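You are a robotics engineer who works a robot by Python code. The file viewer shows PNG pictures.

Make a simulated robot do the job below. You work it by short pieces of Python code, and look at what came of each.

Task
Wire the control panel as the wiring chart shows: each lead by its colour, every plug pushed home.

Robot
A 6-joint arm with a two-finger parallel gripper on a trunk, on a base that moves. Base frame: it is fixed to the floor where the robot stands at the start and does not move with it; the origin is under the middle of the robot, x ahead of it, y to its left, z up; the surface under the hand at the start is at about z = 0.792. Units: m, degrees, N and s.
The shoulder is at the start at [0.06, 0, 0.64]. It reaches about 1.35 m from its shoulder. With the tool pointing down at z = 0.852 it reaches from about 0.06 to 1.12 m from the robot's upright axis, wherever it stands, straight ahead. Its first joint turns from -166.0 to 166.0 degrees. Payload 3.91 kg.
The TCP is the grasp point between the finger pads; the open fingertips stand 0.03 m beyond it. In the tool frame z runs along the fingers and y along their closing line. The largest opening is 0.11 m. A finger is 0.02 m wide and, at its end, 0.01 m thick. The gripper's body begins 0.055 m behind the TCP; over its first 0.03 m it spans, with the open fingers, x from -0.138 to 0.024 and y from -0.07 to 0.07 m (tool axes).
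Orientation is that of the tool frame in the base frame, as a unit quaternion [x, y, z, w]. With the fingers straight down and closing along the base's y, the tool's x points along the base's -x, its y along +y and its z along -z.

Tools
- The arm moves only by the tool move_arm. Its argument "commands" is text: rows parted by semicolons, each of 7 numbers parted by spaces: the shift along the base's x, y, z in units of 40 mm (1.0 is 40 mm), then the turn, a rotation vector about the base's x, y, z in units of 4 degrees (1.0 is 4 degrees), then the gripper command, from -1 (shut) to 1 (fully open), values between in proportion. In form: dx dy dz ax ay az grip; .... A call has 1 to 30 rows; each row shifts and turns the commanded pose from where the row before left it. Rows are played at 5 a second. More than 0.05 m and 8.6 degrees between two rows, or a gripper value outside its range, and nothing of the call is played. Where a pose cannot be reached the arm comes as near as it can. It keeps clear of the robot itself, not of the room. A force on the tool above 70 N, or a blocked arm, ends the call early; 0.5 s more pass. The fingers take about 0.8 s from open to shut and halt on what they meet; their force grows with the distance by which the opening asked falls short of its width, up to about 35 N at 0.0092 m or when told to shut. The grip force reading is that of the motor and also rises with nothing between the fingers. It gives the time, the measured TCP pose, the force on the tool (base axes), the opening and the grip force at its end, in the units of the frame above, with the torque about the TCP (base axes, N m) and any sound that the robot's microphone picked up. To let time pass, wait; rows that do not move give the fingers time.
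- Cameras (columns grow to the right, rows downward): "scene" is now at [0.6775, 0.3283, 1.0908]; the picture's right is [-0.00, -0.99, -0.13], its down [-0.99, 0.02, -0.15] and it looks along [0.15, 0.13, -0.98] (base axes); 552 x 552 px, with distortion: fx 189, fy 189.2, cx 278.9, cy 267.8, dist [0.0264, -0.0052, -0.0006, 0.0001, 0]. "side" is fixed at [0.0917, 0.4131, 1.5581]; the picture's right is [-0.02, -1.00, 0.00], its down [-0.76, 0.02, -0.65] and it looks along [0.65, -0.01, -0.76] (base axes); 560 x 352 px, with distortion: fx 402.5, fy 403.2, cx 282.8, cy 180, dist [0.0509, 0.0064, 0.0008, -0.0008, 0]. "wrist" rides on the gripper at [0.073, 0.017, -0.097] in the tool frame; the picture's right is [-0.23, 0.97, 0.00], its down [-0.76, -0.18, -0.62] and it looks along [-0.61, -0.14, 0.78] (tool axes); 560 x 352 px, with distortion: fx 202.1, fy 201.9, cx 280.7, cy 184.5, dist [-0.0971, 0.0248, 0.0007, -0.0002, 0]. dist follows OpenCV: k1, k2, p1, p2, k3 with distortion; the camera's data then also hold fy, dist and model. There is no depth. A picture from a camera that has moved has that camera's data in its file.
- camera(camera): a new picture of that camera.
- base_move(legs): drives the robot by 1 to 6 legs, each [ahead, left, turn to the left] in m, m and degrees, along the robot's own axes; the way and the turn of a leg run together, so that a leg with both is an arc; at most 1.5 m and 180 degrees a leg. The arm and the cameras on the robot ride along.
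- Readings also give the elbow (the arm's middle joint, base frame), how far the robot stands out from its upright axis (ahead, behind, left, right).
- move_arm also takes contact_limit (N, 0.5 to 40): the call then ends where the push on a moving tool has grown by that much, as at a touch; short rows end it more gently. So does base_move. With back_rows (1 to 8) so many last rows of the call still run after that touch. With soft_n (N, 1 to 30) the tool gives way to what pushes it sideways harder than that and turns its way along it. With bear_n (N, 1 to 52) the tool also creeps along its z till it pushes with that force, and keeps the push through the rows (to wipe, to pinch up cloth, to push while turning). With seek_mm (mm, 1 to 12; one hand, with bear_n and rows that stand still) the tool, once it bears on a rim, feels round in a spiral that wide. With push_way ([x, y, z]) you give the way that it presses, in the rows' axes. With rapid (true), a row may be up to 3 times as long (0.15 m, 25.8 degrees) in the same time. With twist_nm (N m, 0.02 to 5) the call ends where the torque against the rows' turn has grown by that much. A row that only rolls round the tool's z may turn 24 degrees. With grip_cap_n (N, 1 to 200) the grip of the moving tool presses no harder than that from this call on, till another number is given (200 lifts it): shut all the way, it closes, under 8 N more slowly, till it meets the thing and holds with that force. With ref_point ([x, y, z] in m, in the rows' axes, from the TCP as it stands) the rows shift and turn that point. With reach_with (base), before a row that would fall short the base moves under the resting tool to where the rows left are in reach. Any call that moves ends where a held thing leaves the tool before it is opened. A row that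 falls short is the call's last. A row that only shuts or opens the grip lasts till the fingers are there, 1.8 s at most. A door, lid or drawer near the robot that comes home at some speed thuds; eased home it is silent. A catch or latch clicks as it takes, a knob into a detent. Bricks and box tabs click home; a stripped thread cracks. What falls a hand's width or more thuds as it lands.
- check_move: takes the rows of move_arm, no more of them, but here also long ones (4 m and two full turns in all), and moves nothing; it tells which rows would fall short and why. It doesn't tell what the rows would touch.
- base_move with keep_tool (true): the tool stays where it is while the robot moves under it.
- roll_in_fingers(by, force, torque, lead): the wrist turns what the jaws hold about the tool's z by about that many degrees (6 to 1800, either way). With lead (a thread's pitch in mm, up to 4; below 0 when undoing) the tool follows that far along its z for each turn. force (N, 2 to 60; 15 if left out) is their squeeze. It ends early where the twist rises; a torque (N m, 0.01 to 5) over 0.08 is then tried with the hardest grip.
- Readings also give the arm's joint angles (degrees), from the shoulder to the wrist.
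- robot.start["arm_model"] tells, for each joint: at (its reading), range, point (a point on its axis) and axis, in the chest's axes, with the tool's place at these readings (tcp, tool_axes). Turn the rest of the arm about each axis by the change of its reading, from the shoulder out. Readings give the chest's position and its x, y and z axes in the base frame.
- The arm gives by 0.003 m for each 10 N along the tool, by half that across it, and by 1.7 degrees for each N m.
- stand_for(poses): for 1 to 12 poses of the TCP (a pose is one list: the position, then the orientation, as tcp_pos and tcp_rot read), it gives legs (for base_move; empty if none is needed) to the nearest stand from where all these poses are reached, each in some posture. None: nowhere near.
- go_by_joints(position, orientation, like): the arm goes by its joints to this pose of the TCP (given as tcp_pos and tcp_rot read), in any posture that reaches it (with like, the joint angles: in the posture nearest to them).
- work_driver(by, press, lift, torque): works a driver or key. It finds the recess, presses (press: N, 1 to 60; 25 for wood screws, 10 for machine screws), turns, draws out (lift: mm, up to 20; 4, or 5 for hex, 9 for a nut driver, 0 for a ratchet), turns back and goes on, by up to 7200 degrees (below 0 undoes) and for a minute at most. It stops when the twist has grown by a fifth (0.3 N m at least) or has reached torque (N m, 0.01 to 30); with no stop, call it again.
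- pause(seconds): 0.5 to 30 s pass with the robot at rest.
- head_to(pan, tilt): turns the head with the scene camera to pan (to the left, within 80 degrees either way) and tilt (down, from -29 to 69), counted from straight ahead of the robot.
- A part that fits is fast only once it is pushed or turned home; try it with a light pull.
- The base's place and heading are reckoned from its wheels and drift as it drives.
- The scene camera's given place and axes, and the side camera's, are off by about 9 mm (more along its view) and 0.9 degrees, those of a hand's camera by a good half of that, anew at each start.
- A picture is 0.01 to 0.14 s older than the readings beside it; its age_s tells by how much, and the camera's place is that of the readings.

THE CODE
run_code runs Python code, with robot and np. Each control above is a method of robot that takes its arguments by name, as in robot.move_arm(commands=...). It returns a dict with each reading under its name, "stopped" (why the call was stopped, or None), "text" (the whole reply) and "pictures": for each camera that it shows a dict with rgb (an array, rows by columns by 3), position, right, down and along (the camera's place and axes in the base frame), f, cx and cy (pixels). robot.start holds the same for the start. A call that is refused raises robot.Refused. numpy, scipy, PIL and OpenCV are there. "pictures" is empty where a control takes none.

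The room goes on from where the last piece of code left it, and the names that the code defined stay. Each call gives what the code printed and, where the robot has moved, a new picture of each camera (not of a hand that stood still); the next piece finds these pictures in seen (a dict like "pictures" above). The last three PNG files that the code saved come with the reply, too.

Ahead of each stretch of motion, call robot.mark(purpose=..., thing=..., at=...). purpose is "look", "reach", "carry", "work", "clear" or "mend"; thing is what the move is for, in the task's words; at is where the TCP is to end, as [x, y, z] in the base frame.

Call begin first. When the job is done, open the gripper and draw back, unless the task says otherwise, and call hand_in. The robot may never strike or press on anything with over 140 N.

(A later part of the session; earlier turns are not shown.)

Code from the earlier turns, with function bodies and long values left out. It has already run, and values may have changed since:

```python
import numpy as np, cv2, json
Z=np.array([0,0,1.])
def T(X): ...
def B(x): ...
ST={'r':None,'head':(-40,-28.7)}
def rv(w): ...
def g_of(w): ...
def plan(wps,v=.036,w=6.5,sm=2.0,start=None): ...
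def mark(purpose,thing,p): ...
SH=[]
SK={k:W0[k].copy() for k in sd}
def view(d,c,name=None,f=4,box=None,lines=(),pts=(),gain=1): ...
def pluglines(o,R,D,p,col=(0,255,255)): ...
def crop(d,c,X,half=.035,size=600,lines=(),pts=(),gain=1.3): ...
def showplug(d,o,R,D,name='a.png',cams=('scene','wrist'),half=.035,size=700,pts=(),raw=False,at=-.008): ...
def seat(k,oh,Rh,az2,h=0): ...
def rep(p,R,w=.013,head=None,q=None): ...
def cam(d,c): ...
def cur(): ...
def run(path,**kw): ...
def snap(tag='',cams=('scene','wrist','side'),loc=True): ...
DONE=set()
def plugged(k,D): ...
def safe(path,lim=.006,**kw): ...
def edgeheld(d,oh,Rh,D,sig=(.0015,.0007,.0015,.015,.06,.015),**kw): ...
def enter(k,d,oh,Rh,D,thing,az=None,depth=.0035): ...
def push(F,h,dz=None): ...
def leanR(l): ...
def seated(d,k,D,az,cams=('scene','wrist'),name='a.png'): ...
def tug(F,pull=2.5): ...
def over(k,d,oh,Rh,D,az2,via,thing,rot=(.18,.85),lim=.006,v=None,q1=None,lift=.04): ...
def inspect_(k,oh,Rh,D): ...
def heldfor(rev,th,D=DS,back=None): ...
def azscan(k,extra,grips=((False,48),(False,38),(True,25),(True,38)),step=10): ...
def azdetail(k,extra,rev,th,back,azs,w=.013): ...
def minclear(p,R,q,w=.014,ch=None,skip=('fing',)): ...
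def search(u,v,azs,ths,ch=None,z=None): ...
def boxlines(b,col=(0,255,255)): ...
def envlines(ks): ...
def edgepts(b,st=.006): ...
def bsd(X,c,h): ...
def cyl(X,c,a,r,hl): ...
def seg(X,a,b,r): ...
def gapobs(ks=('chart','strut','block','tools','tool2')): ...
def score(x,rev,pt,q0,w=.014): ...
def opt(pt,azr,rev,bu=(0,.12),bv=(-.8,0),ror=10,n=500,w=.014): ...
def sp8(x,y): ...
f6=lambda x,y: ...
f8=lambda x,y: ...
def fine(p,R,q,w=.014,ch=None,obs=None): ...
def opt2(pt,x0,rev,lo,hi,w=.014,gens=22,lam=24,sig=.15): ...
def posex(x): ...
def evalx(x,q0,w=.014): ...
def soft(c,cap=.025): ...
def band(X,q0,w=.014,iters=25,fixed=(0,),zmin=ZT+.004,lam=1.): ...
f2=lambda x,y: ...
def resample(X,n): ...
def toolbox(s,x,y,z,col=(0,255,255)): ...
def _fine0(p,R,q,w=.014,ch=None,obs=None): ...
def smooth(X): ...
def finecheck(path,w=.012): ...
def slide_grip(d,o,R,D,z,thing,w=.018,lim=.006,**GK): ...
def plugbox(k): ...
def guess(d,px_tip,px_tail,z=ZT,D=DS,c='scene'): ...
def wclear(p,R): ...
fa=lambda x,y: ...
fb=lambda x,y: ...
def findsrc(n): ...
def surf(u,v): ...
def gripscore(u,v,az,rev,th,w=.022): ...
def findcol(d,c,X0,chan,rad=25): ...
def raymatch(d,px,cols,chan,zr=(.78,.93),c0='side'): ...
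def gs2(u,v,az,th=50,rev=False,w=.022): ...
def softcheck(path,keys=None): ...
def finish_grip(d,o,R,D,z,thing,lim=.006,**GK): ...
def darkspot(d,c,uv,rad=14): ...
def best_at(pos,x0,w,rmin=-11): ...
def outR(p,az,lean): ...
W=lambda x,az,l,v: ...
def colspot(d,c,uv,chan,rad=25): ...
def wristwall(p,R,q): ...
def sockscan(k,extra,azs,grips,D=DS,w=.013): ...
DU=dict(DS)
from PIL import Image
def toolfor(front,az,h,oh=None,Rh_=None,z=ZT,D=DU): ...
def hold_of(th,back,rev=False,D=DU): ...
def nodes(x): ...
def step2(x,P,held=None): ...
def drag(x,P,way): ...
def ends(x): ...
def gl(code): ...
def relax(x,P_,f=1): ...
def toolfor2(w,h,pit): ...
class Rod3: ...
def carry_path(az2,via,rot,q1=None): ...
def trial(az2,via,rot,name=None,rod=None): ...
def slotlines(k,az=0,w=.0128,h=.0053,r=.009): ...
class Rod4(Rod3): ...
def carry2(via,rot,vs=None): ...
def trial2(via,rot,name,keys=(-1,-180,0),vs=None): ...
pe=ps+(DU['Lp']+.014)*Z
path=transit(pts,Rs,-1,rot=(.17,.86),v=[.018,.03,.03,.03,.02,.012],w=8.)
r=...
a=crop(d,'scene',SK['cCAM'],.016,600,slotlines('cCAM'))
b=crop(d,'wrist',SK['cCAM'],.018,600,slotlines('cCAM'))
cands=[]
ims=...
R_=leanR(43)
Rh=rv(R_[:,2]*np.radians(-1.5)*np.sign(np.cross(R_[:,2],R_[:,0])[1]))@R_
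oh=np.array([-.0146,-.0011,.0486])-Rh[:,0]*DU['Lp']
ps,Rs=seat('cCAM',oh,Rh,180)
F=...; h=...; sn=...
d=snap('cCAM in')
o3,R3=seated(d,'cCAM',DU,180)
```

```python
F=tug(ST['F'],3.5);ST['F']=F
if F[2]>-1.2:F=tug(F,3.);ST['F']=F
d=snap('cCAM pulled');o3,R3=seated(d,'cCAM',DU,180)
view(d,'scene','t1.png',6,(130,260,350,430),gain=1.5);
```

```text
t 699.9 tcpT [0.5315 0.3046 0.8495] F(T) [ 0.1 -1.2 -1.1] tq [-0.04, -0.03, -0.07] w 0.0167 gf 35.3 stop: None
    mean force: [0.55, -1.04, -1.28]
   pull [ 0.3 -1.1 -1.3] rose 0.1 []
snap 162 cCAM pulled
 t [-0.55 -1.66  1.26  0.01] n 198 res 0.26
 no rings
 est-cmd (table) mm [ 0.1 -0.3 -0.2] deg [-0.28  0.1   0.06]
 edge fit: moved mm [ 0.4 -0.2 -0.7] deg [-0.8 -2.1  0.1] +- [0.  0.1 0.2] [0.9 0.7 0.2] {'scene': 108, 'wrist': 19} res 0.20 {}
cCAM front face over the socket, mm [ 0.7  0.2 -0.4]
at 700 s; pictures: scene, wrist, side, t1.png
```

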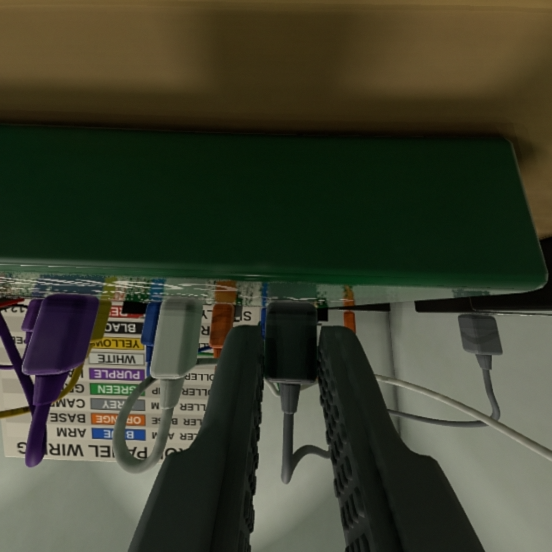

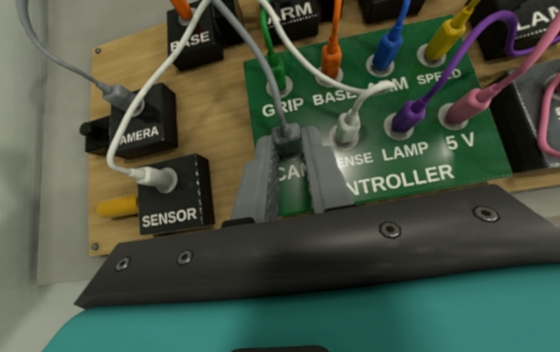

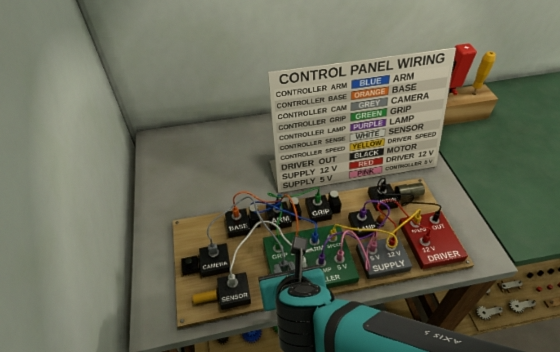

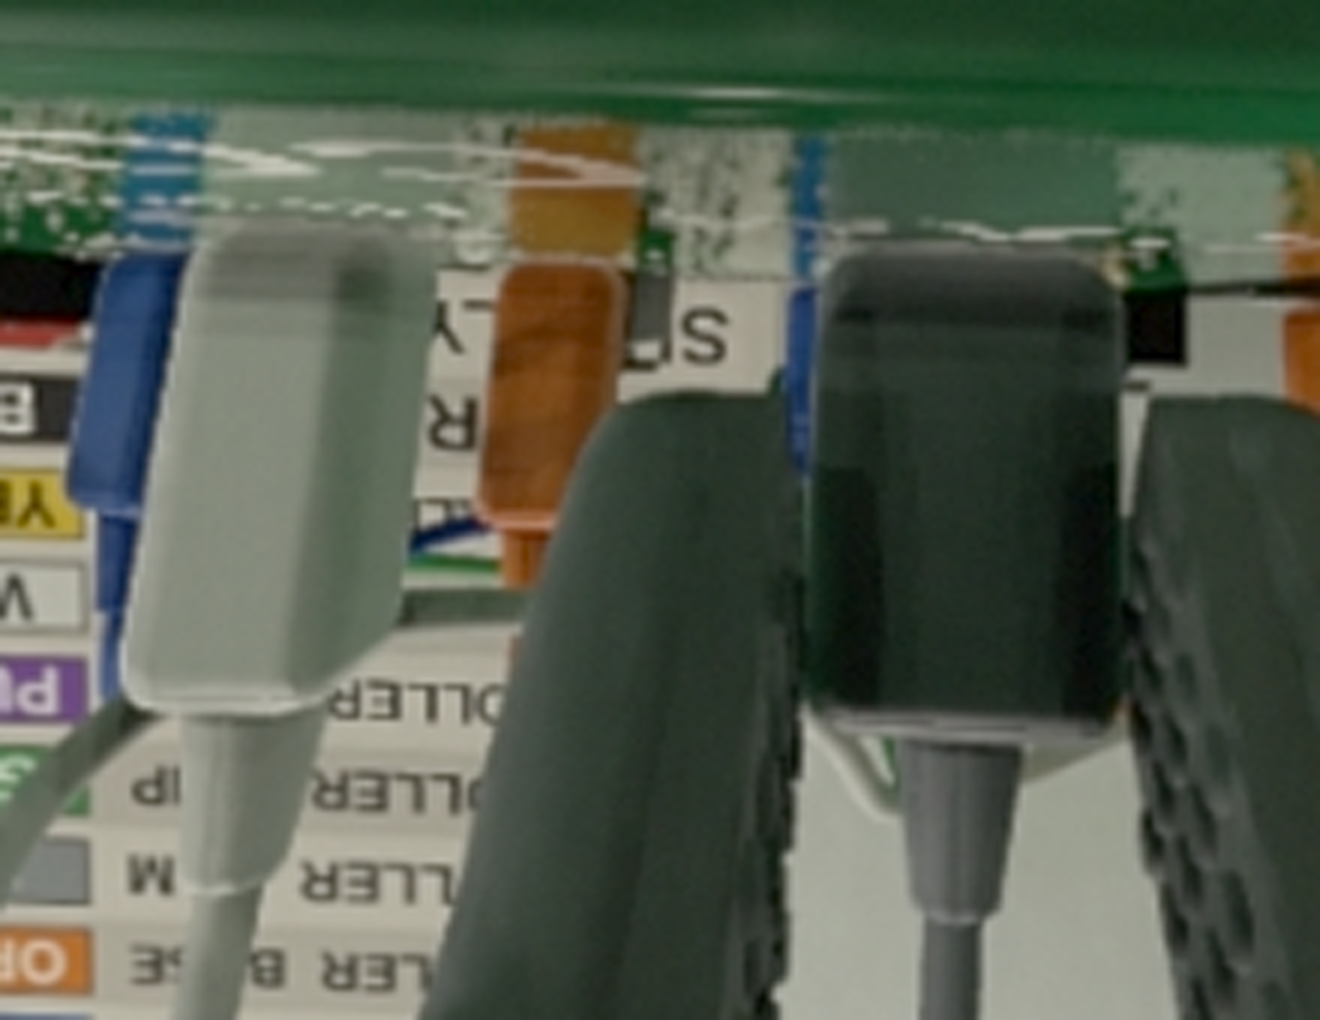

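```python
F=ST['F'];p,R=cur();p=p+B([0,0,F[2]/3200])
pb=p-.035*R[:,2]+.012*Z;pf=p-.11*R[:,2]+.06*Z;Rf=rv(B([0,1,0])*np.radians(14))@R
path=plan([(pb,R,g_of(.023),.015),(p-.06*R[:,2]+.028*Z,R,g_of(.03),.022),(pf,Rf,1.,.022)],sm=1.5,start=(p,R))
path=[(a_,b_,max(g_,g_of(.023))) for a_,b_,g_ in path];print(T(pf),T(Rf[:,2]))
if safe(path,.01):
    mark('clear','second grey plug',pf)
    r=run([(p,R,-1),(p,R,g_of(.023))]);r=run(path+[path[-1]]);plugged('cCAM',DU)
    d=snap('drawn back')
    view(d,'wrist','t1.png',3,None,gain=1.15);view(d,'scene','t2.png',2.5,(0,60,552,400),gain=1.3);view(d,'side','t3.png',4,(160,150,490,340),gain=1.15)
```

```text
[0.4512 0.3072 0.9839] [ 0.5447 -0.0179 -0.8384]
10 rows; ikerr 0.0000 q end [ -60.  -16.  118.  -29.   59. -121.] max dq [1. 1. 2. 7. 4. 6.] | J5 [38. 59.]
  clear: {'fing': '10 PcSENSE@0', 'head': '46 table@0'}
t 700.6 tcpT [0.5315 0.3058 0.8488] F(T) [ 0.2 -0.5  0.7] tq [0.01, 0.0, 0.01] w 0.0227 gf 0.0 stop: None
t 703.2 tcpT [0.4518 0.3085 0.9848] F(T) [-0.3  0.6 -0.3] tq [0.01, 0.02, -0.01] w 0.1101 gf 0.0 stop: None
snap 163 drawn back
 t [-1.42 -1.57  0.51  0.04] n 58 res 0.14
 no rings
 est-cmd (table) mm [0.5 0.5 1. ] deg [-0.26  0.07  0.28]
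at 703 s; pictures: scene, wrist, side, t1.png, t2.png, t3.png
```

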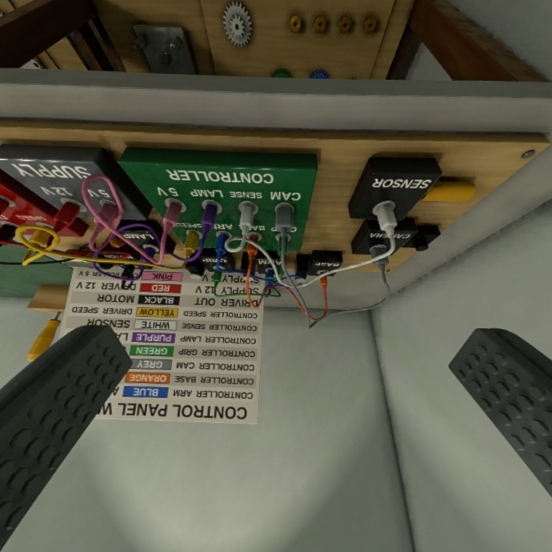

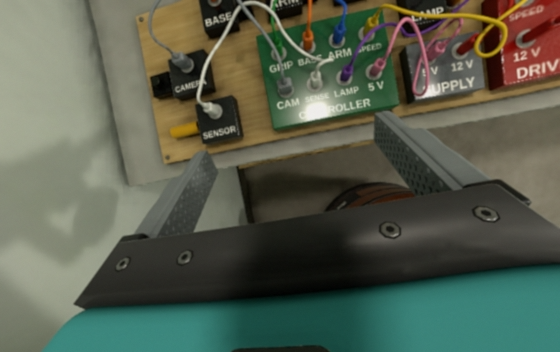

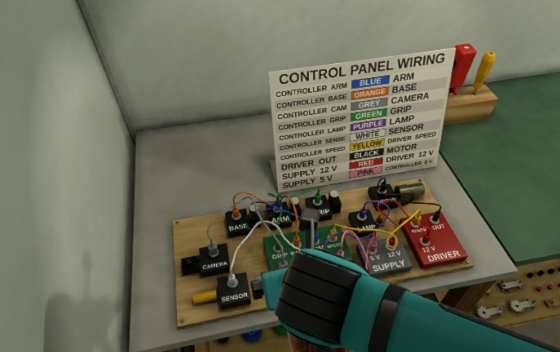

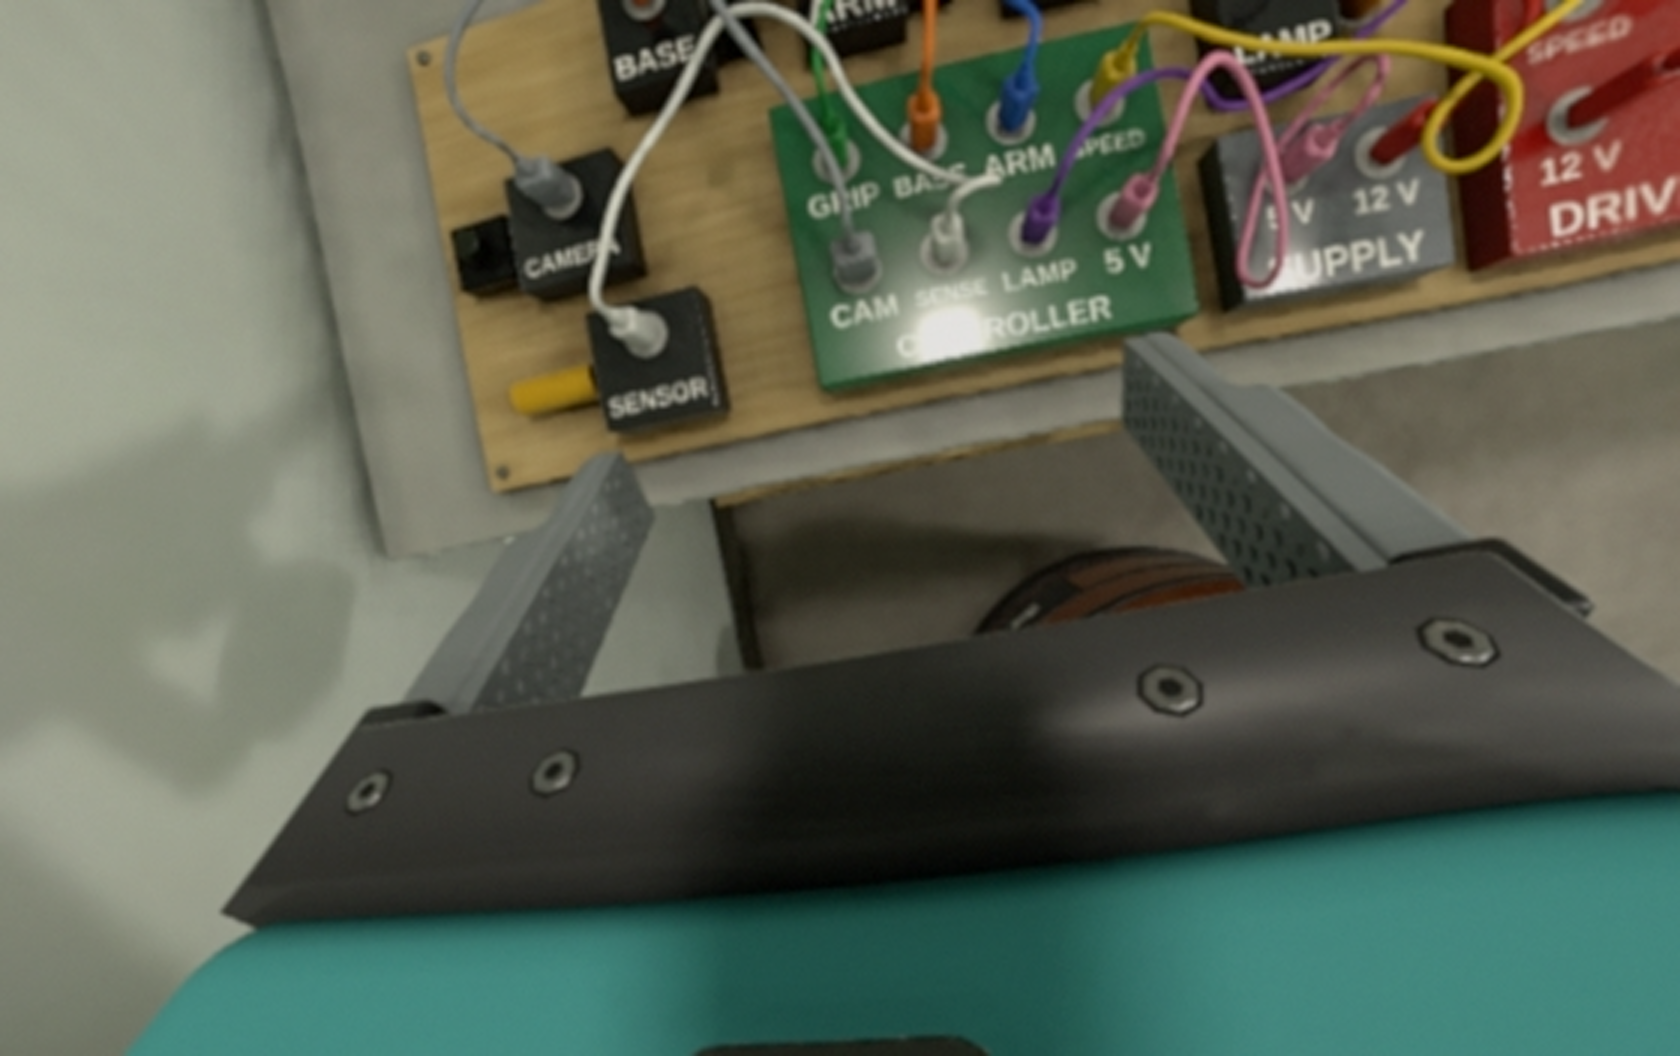

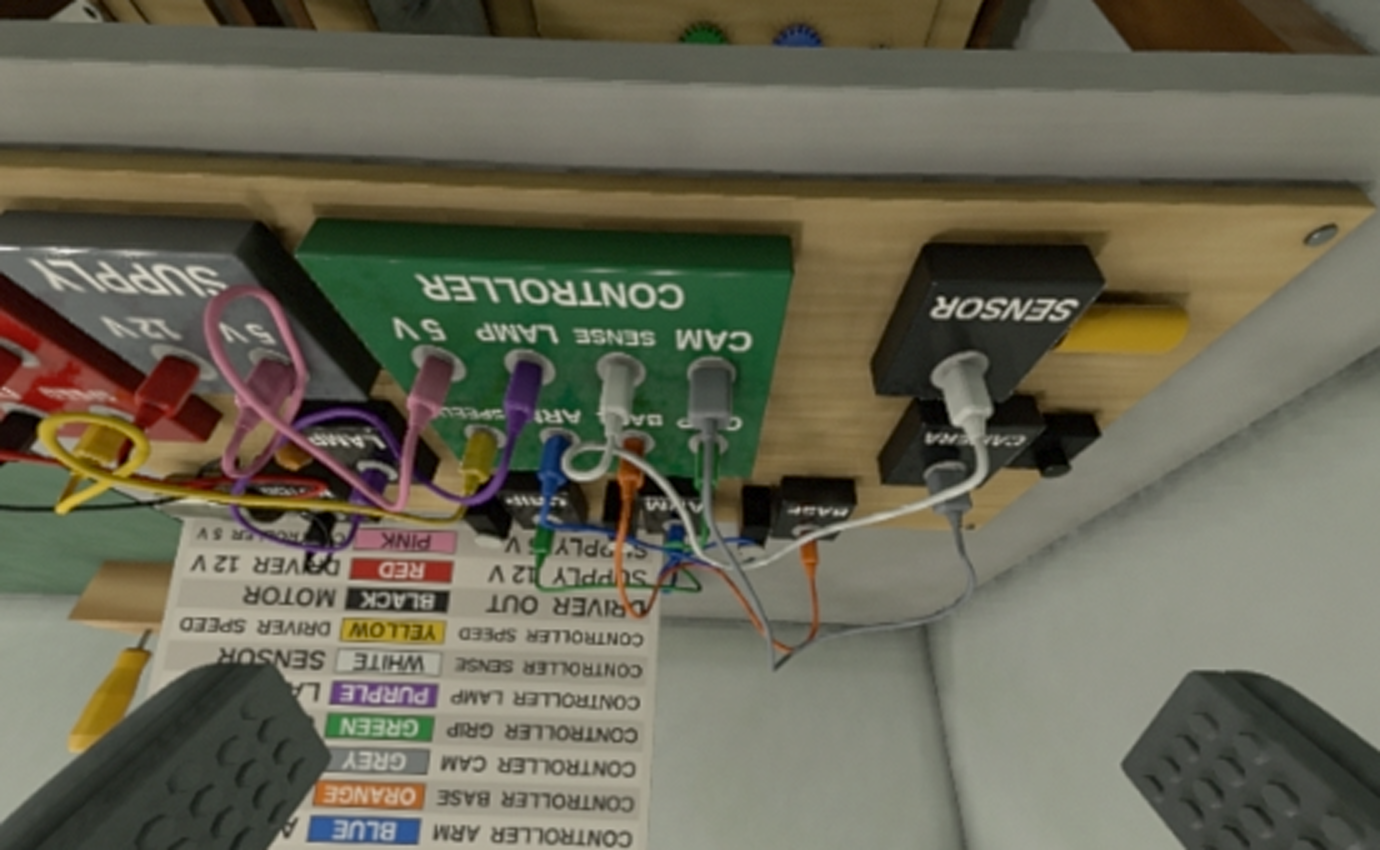

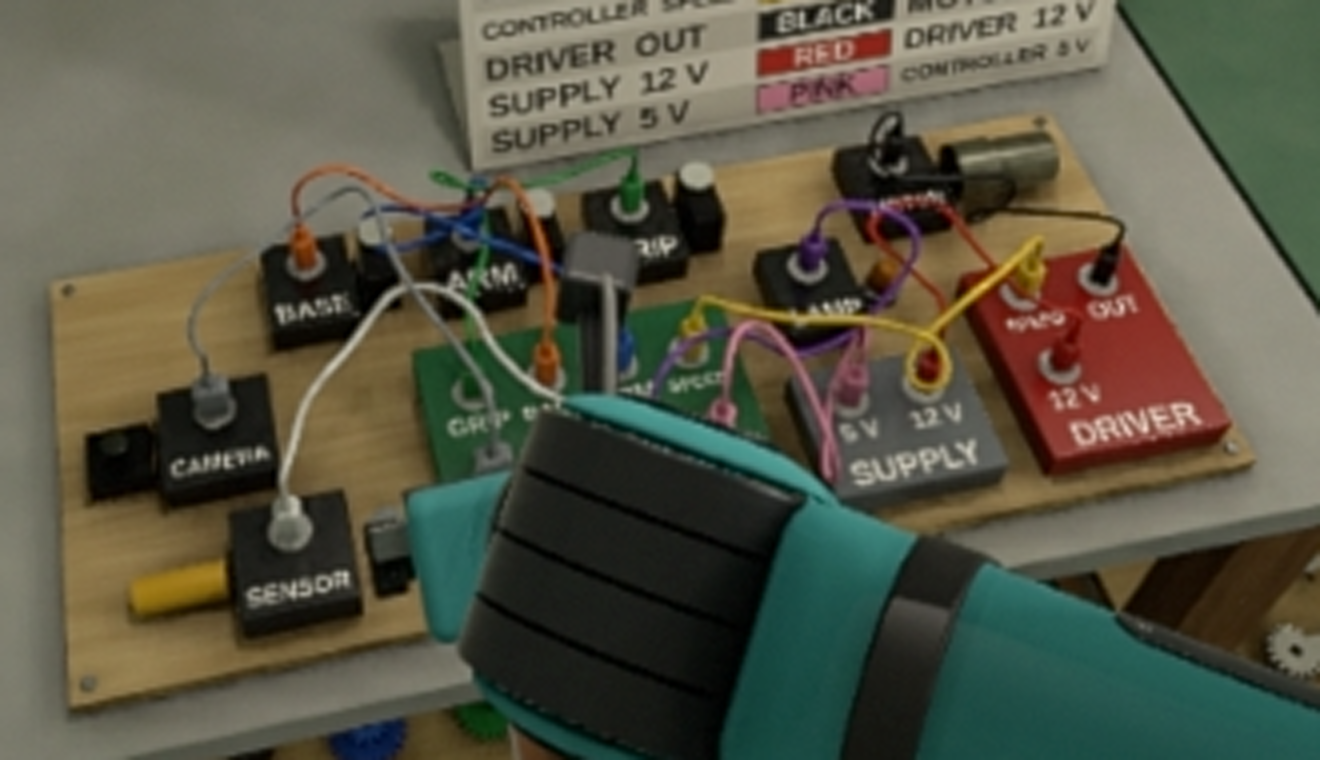

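```python
print(sorted(DONE),len(DONE));d['t']=SH[162]['t'].copy()
def seatline(k):
    c_=SK[k];return [([c_,c_+.0258*Z],(0,255,255)),([c_+.0258*Z+B([0,-.009,0]),c_+.0258*Z+B([0,.009,0])],(0,255,255))]
tiles=[]
src={'scene':['cCAM','cSENSE','cLAMP','c5V','SENSOR','s5V','s12V','cSPEED','cARM','cBASE','CAMERA','BASE','LAMP','GRIP','dSPEED'],'side':['dOUT','d12V','MOTOR','ARM','GRIP'],'wrist':['cGRIP','d12V','CAMERA','cBASE','s12V']}
for c_,ks in src.items():
    for k_ in ks:
        im=crop(d,c_,SK[k_]+.014*Z,.03,260,seatline(k_)).copy()
        if c_=='scene':im=np.ascontiguousarray(im[::-1,::-1])
        cv2.putText(im,k_,(4,16),0,.55,(255,255,0),1,cv2.LINE_AA);tiles.append(im)
Image.fromarray(np.vstack([np.hstack(tiles[i:i+5]) for i in range(0,25,5)])).save('t1.png')
a=robot.start['pictures']['side']['rgb'];b=d['side']['rgb']
Image.fromarray(cv2.resize(np.vstack([a,b]),None,fx=2,fy=2,interpolation=cv2.INTER_CUBIC)).save('t2.png')
```

```text
['ARM', 'BASE', 'CAMERA', 'GRIP', 'LAMP', 'MOTOR', 'SENSOR', 'c5V', 'cARM', 'cBASE', 'cCAM', 'cGRIP', 'cLAMP', 'cSENSE', 'cSPEED', 'd12V', 'dOUT', 'dSPEED', 's12V', 's5V'] 20
at 703 s; pictures: t1.png, t2.png
```

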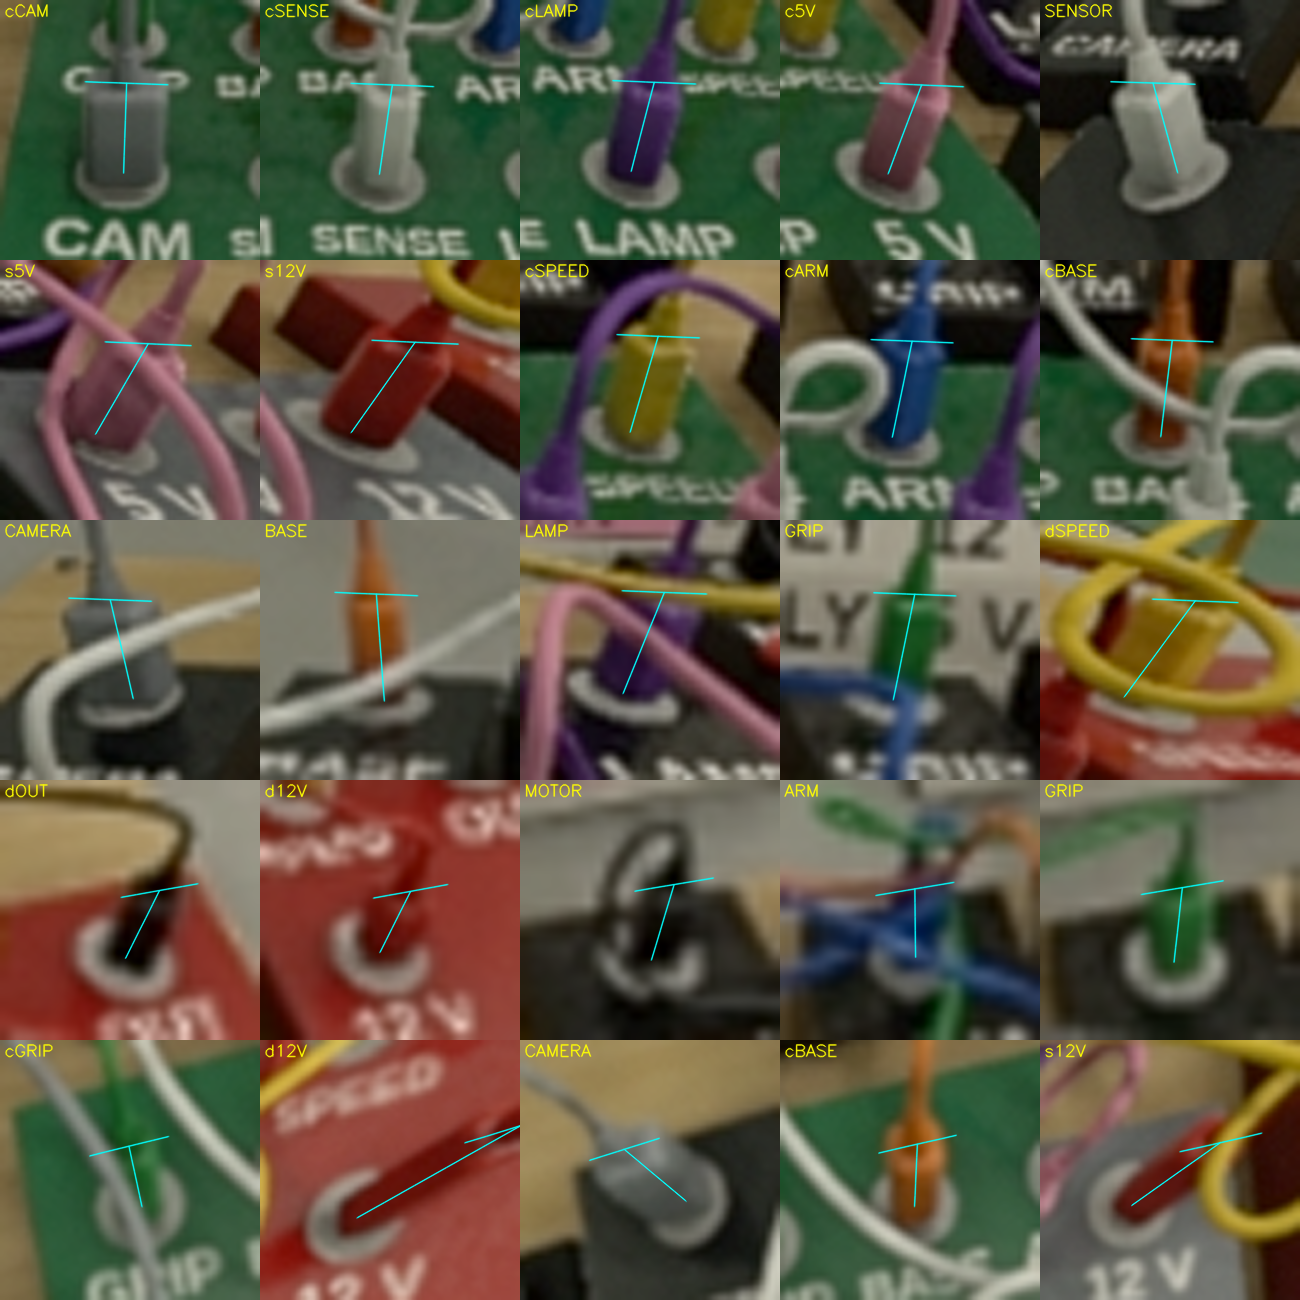

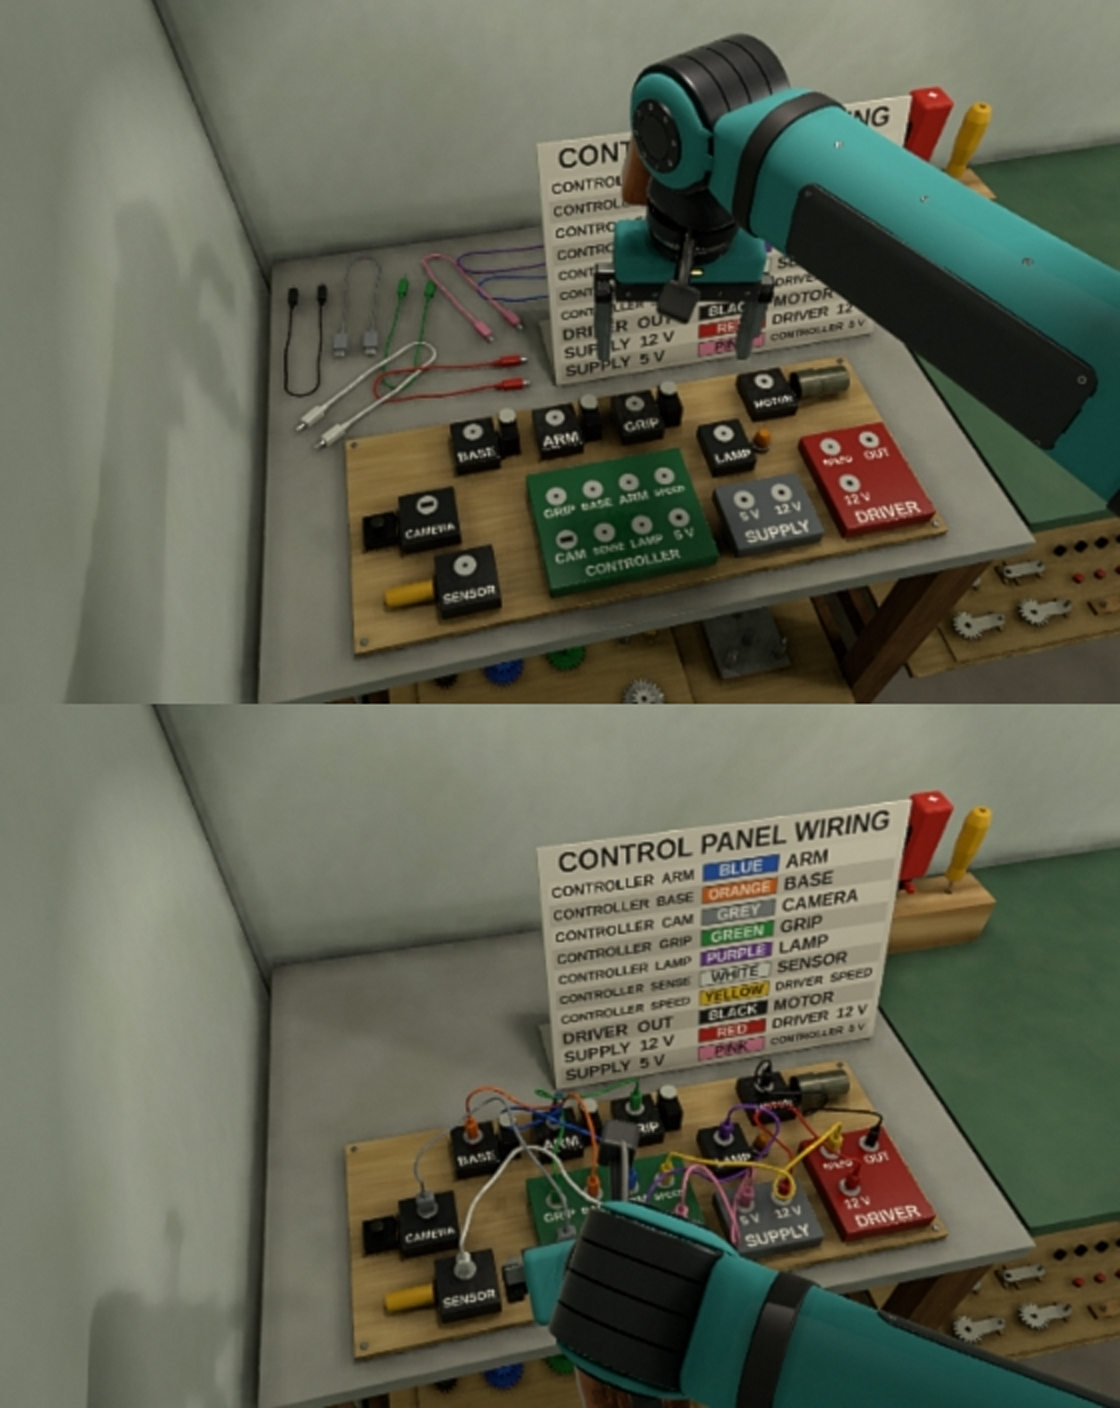

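Request:
hand_in()

```text
Handed in.
```

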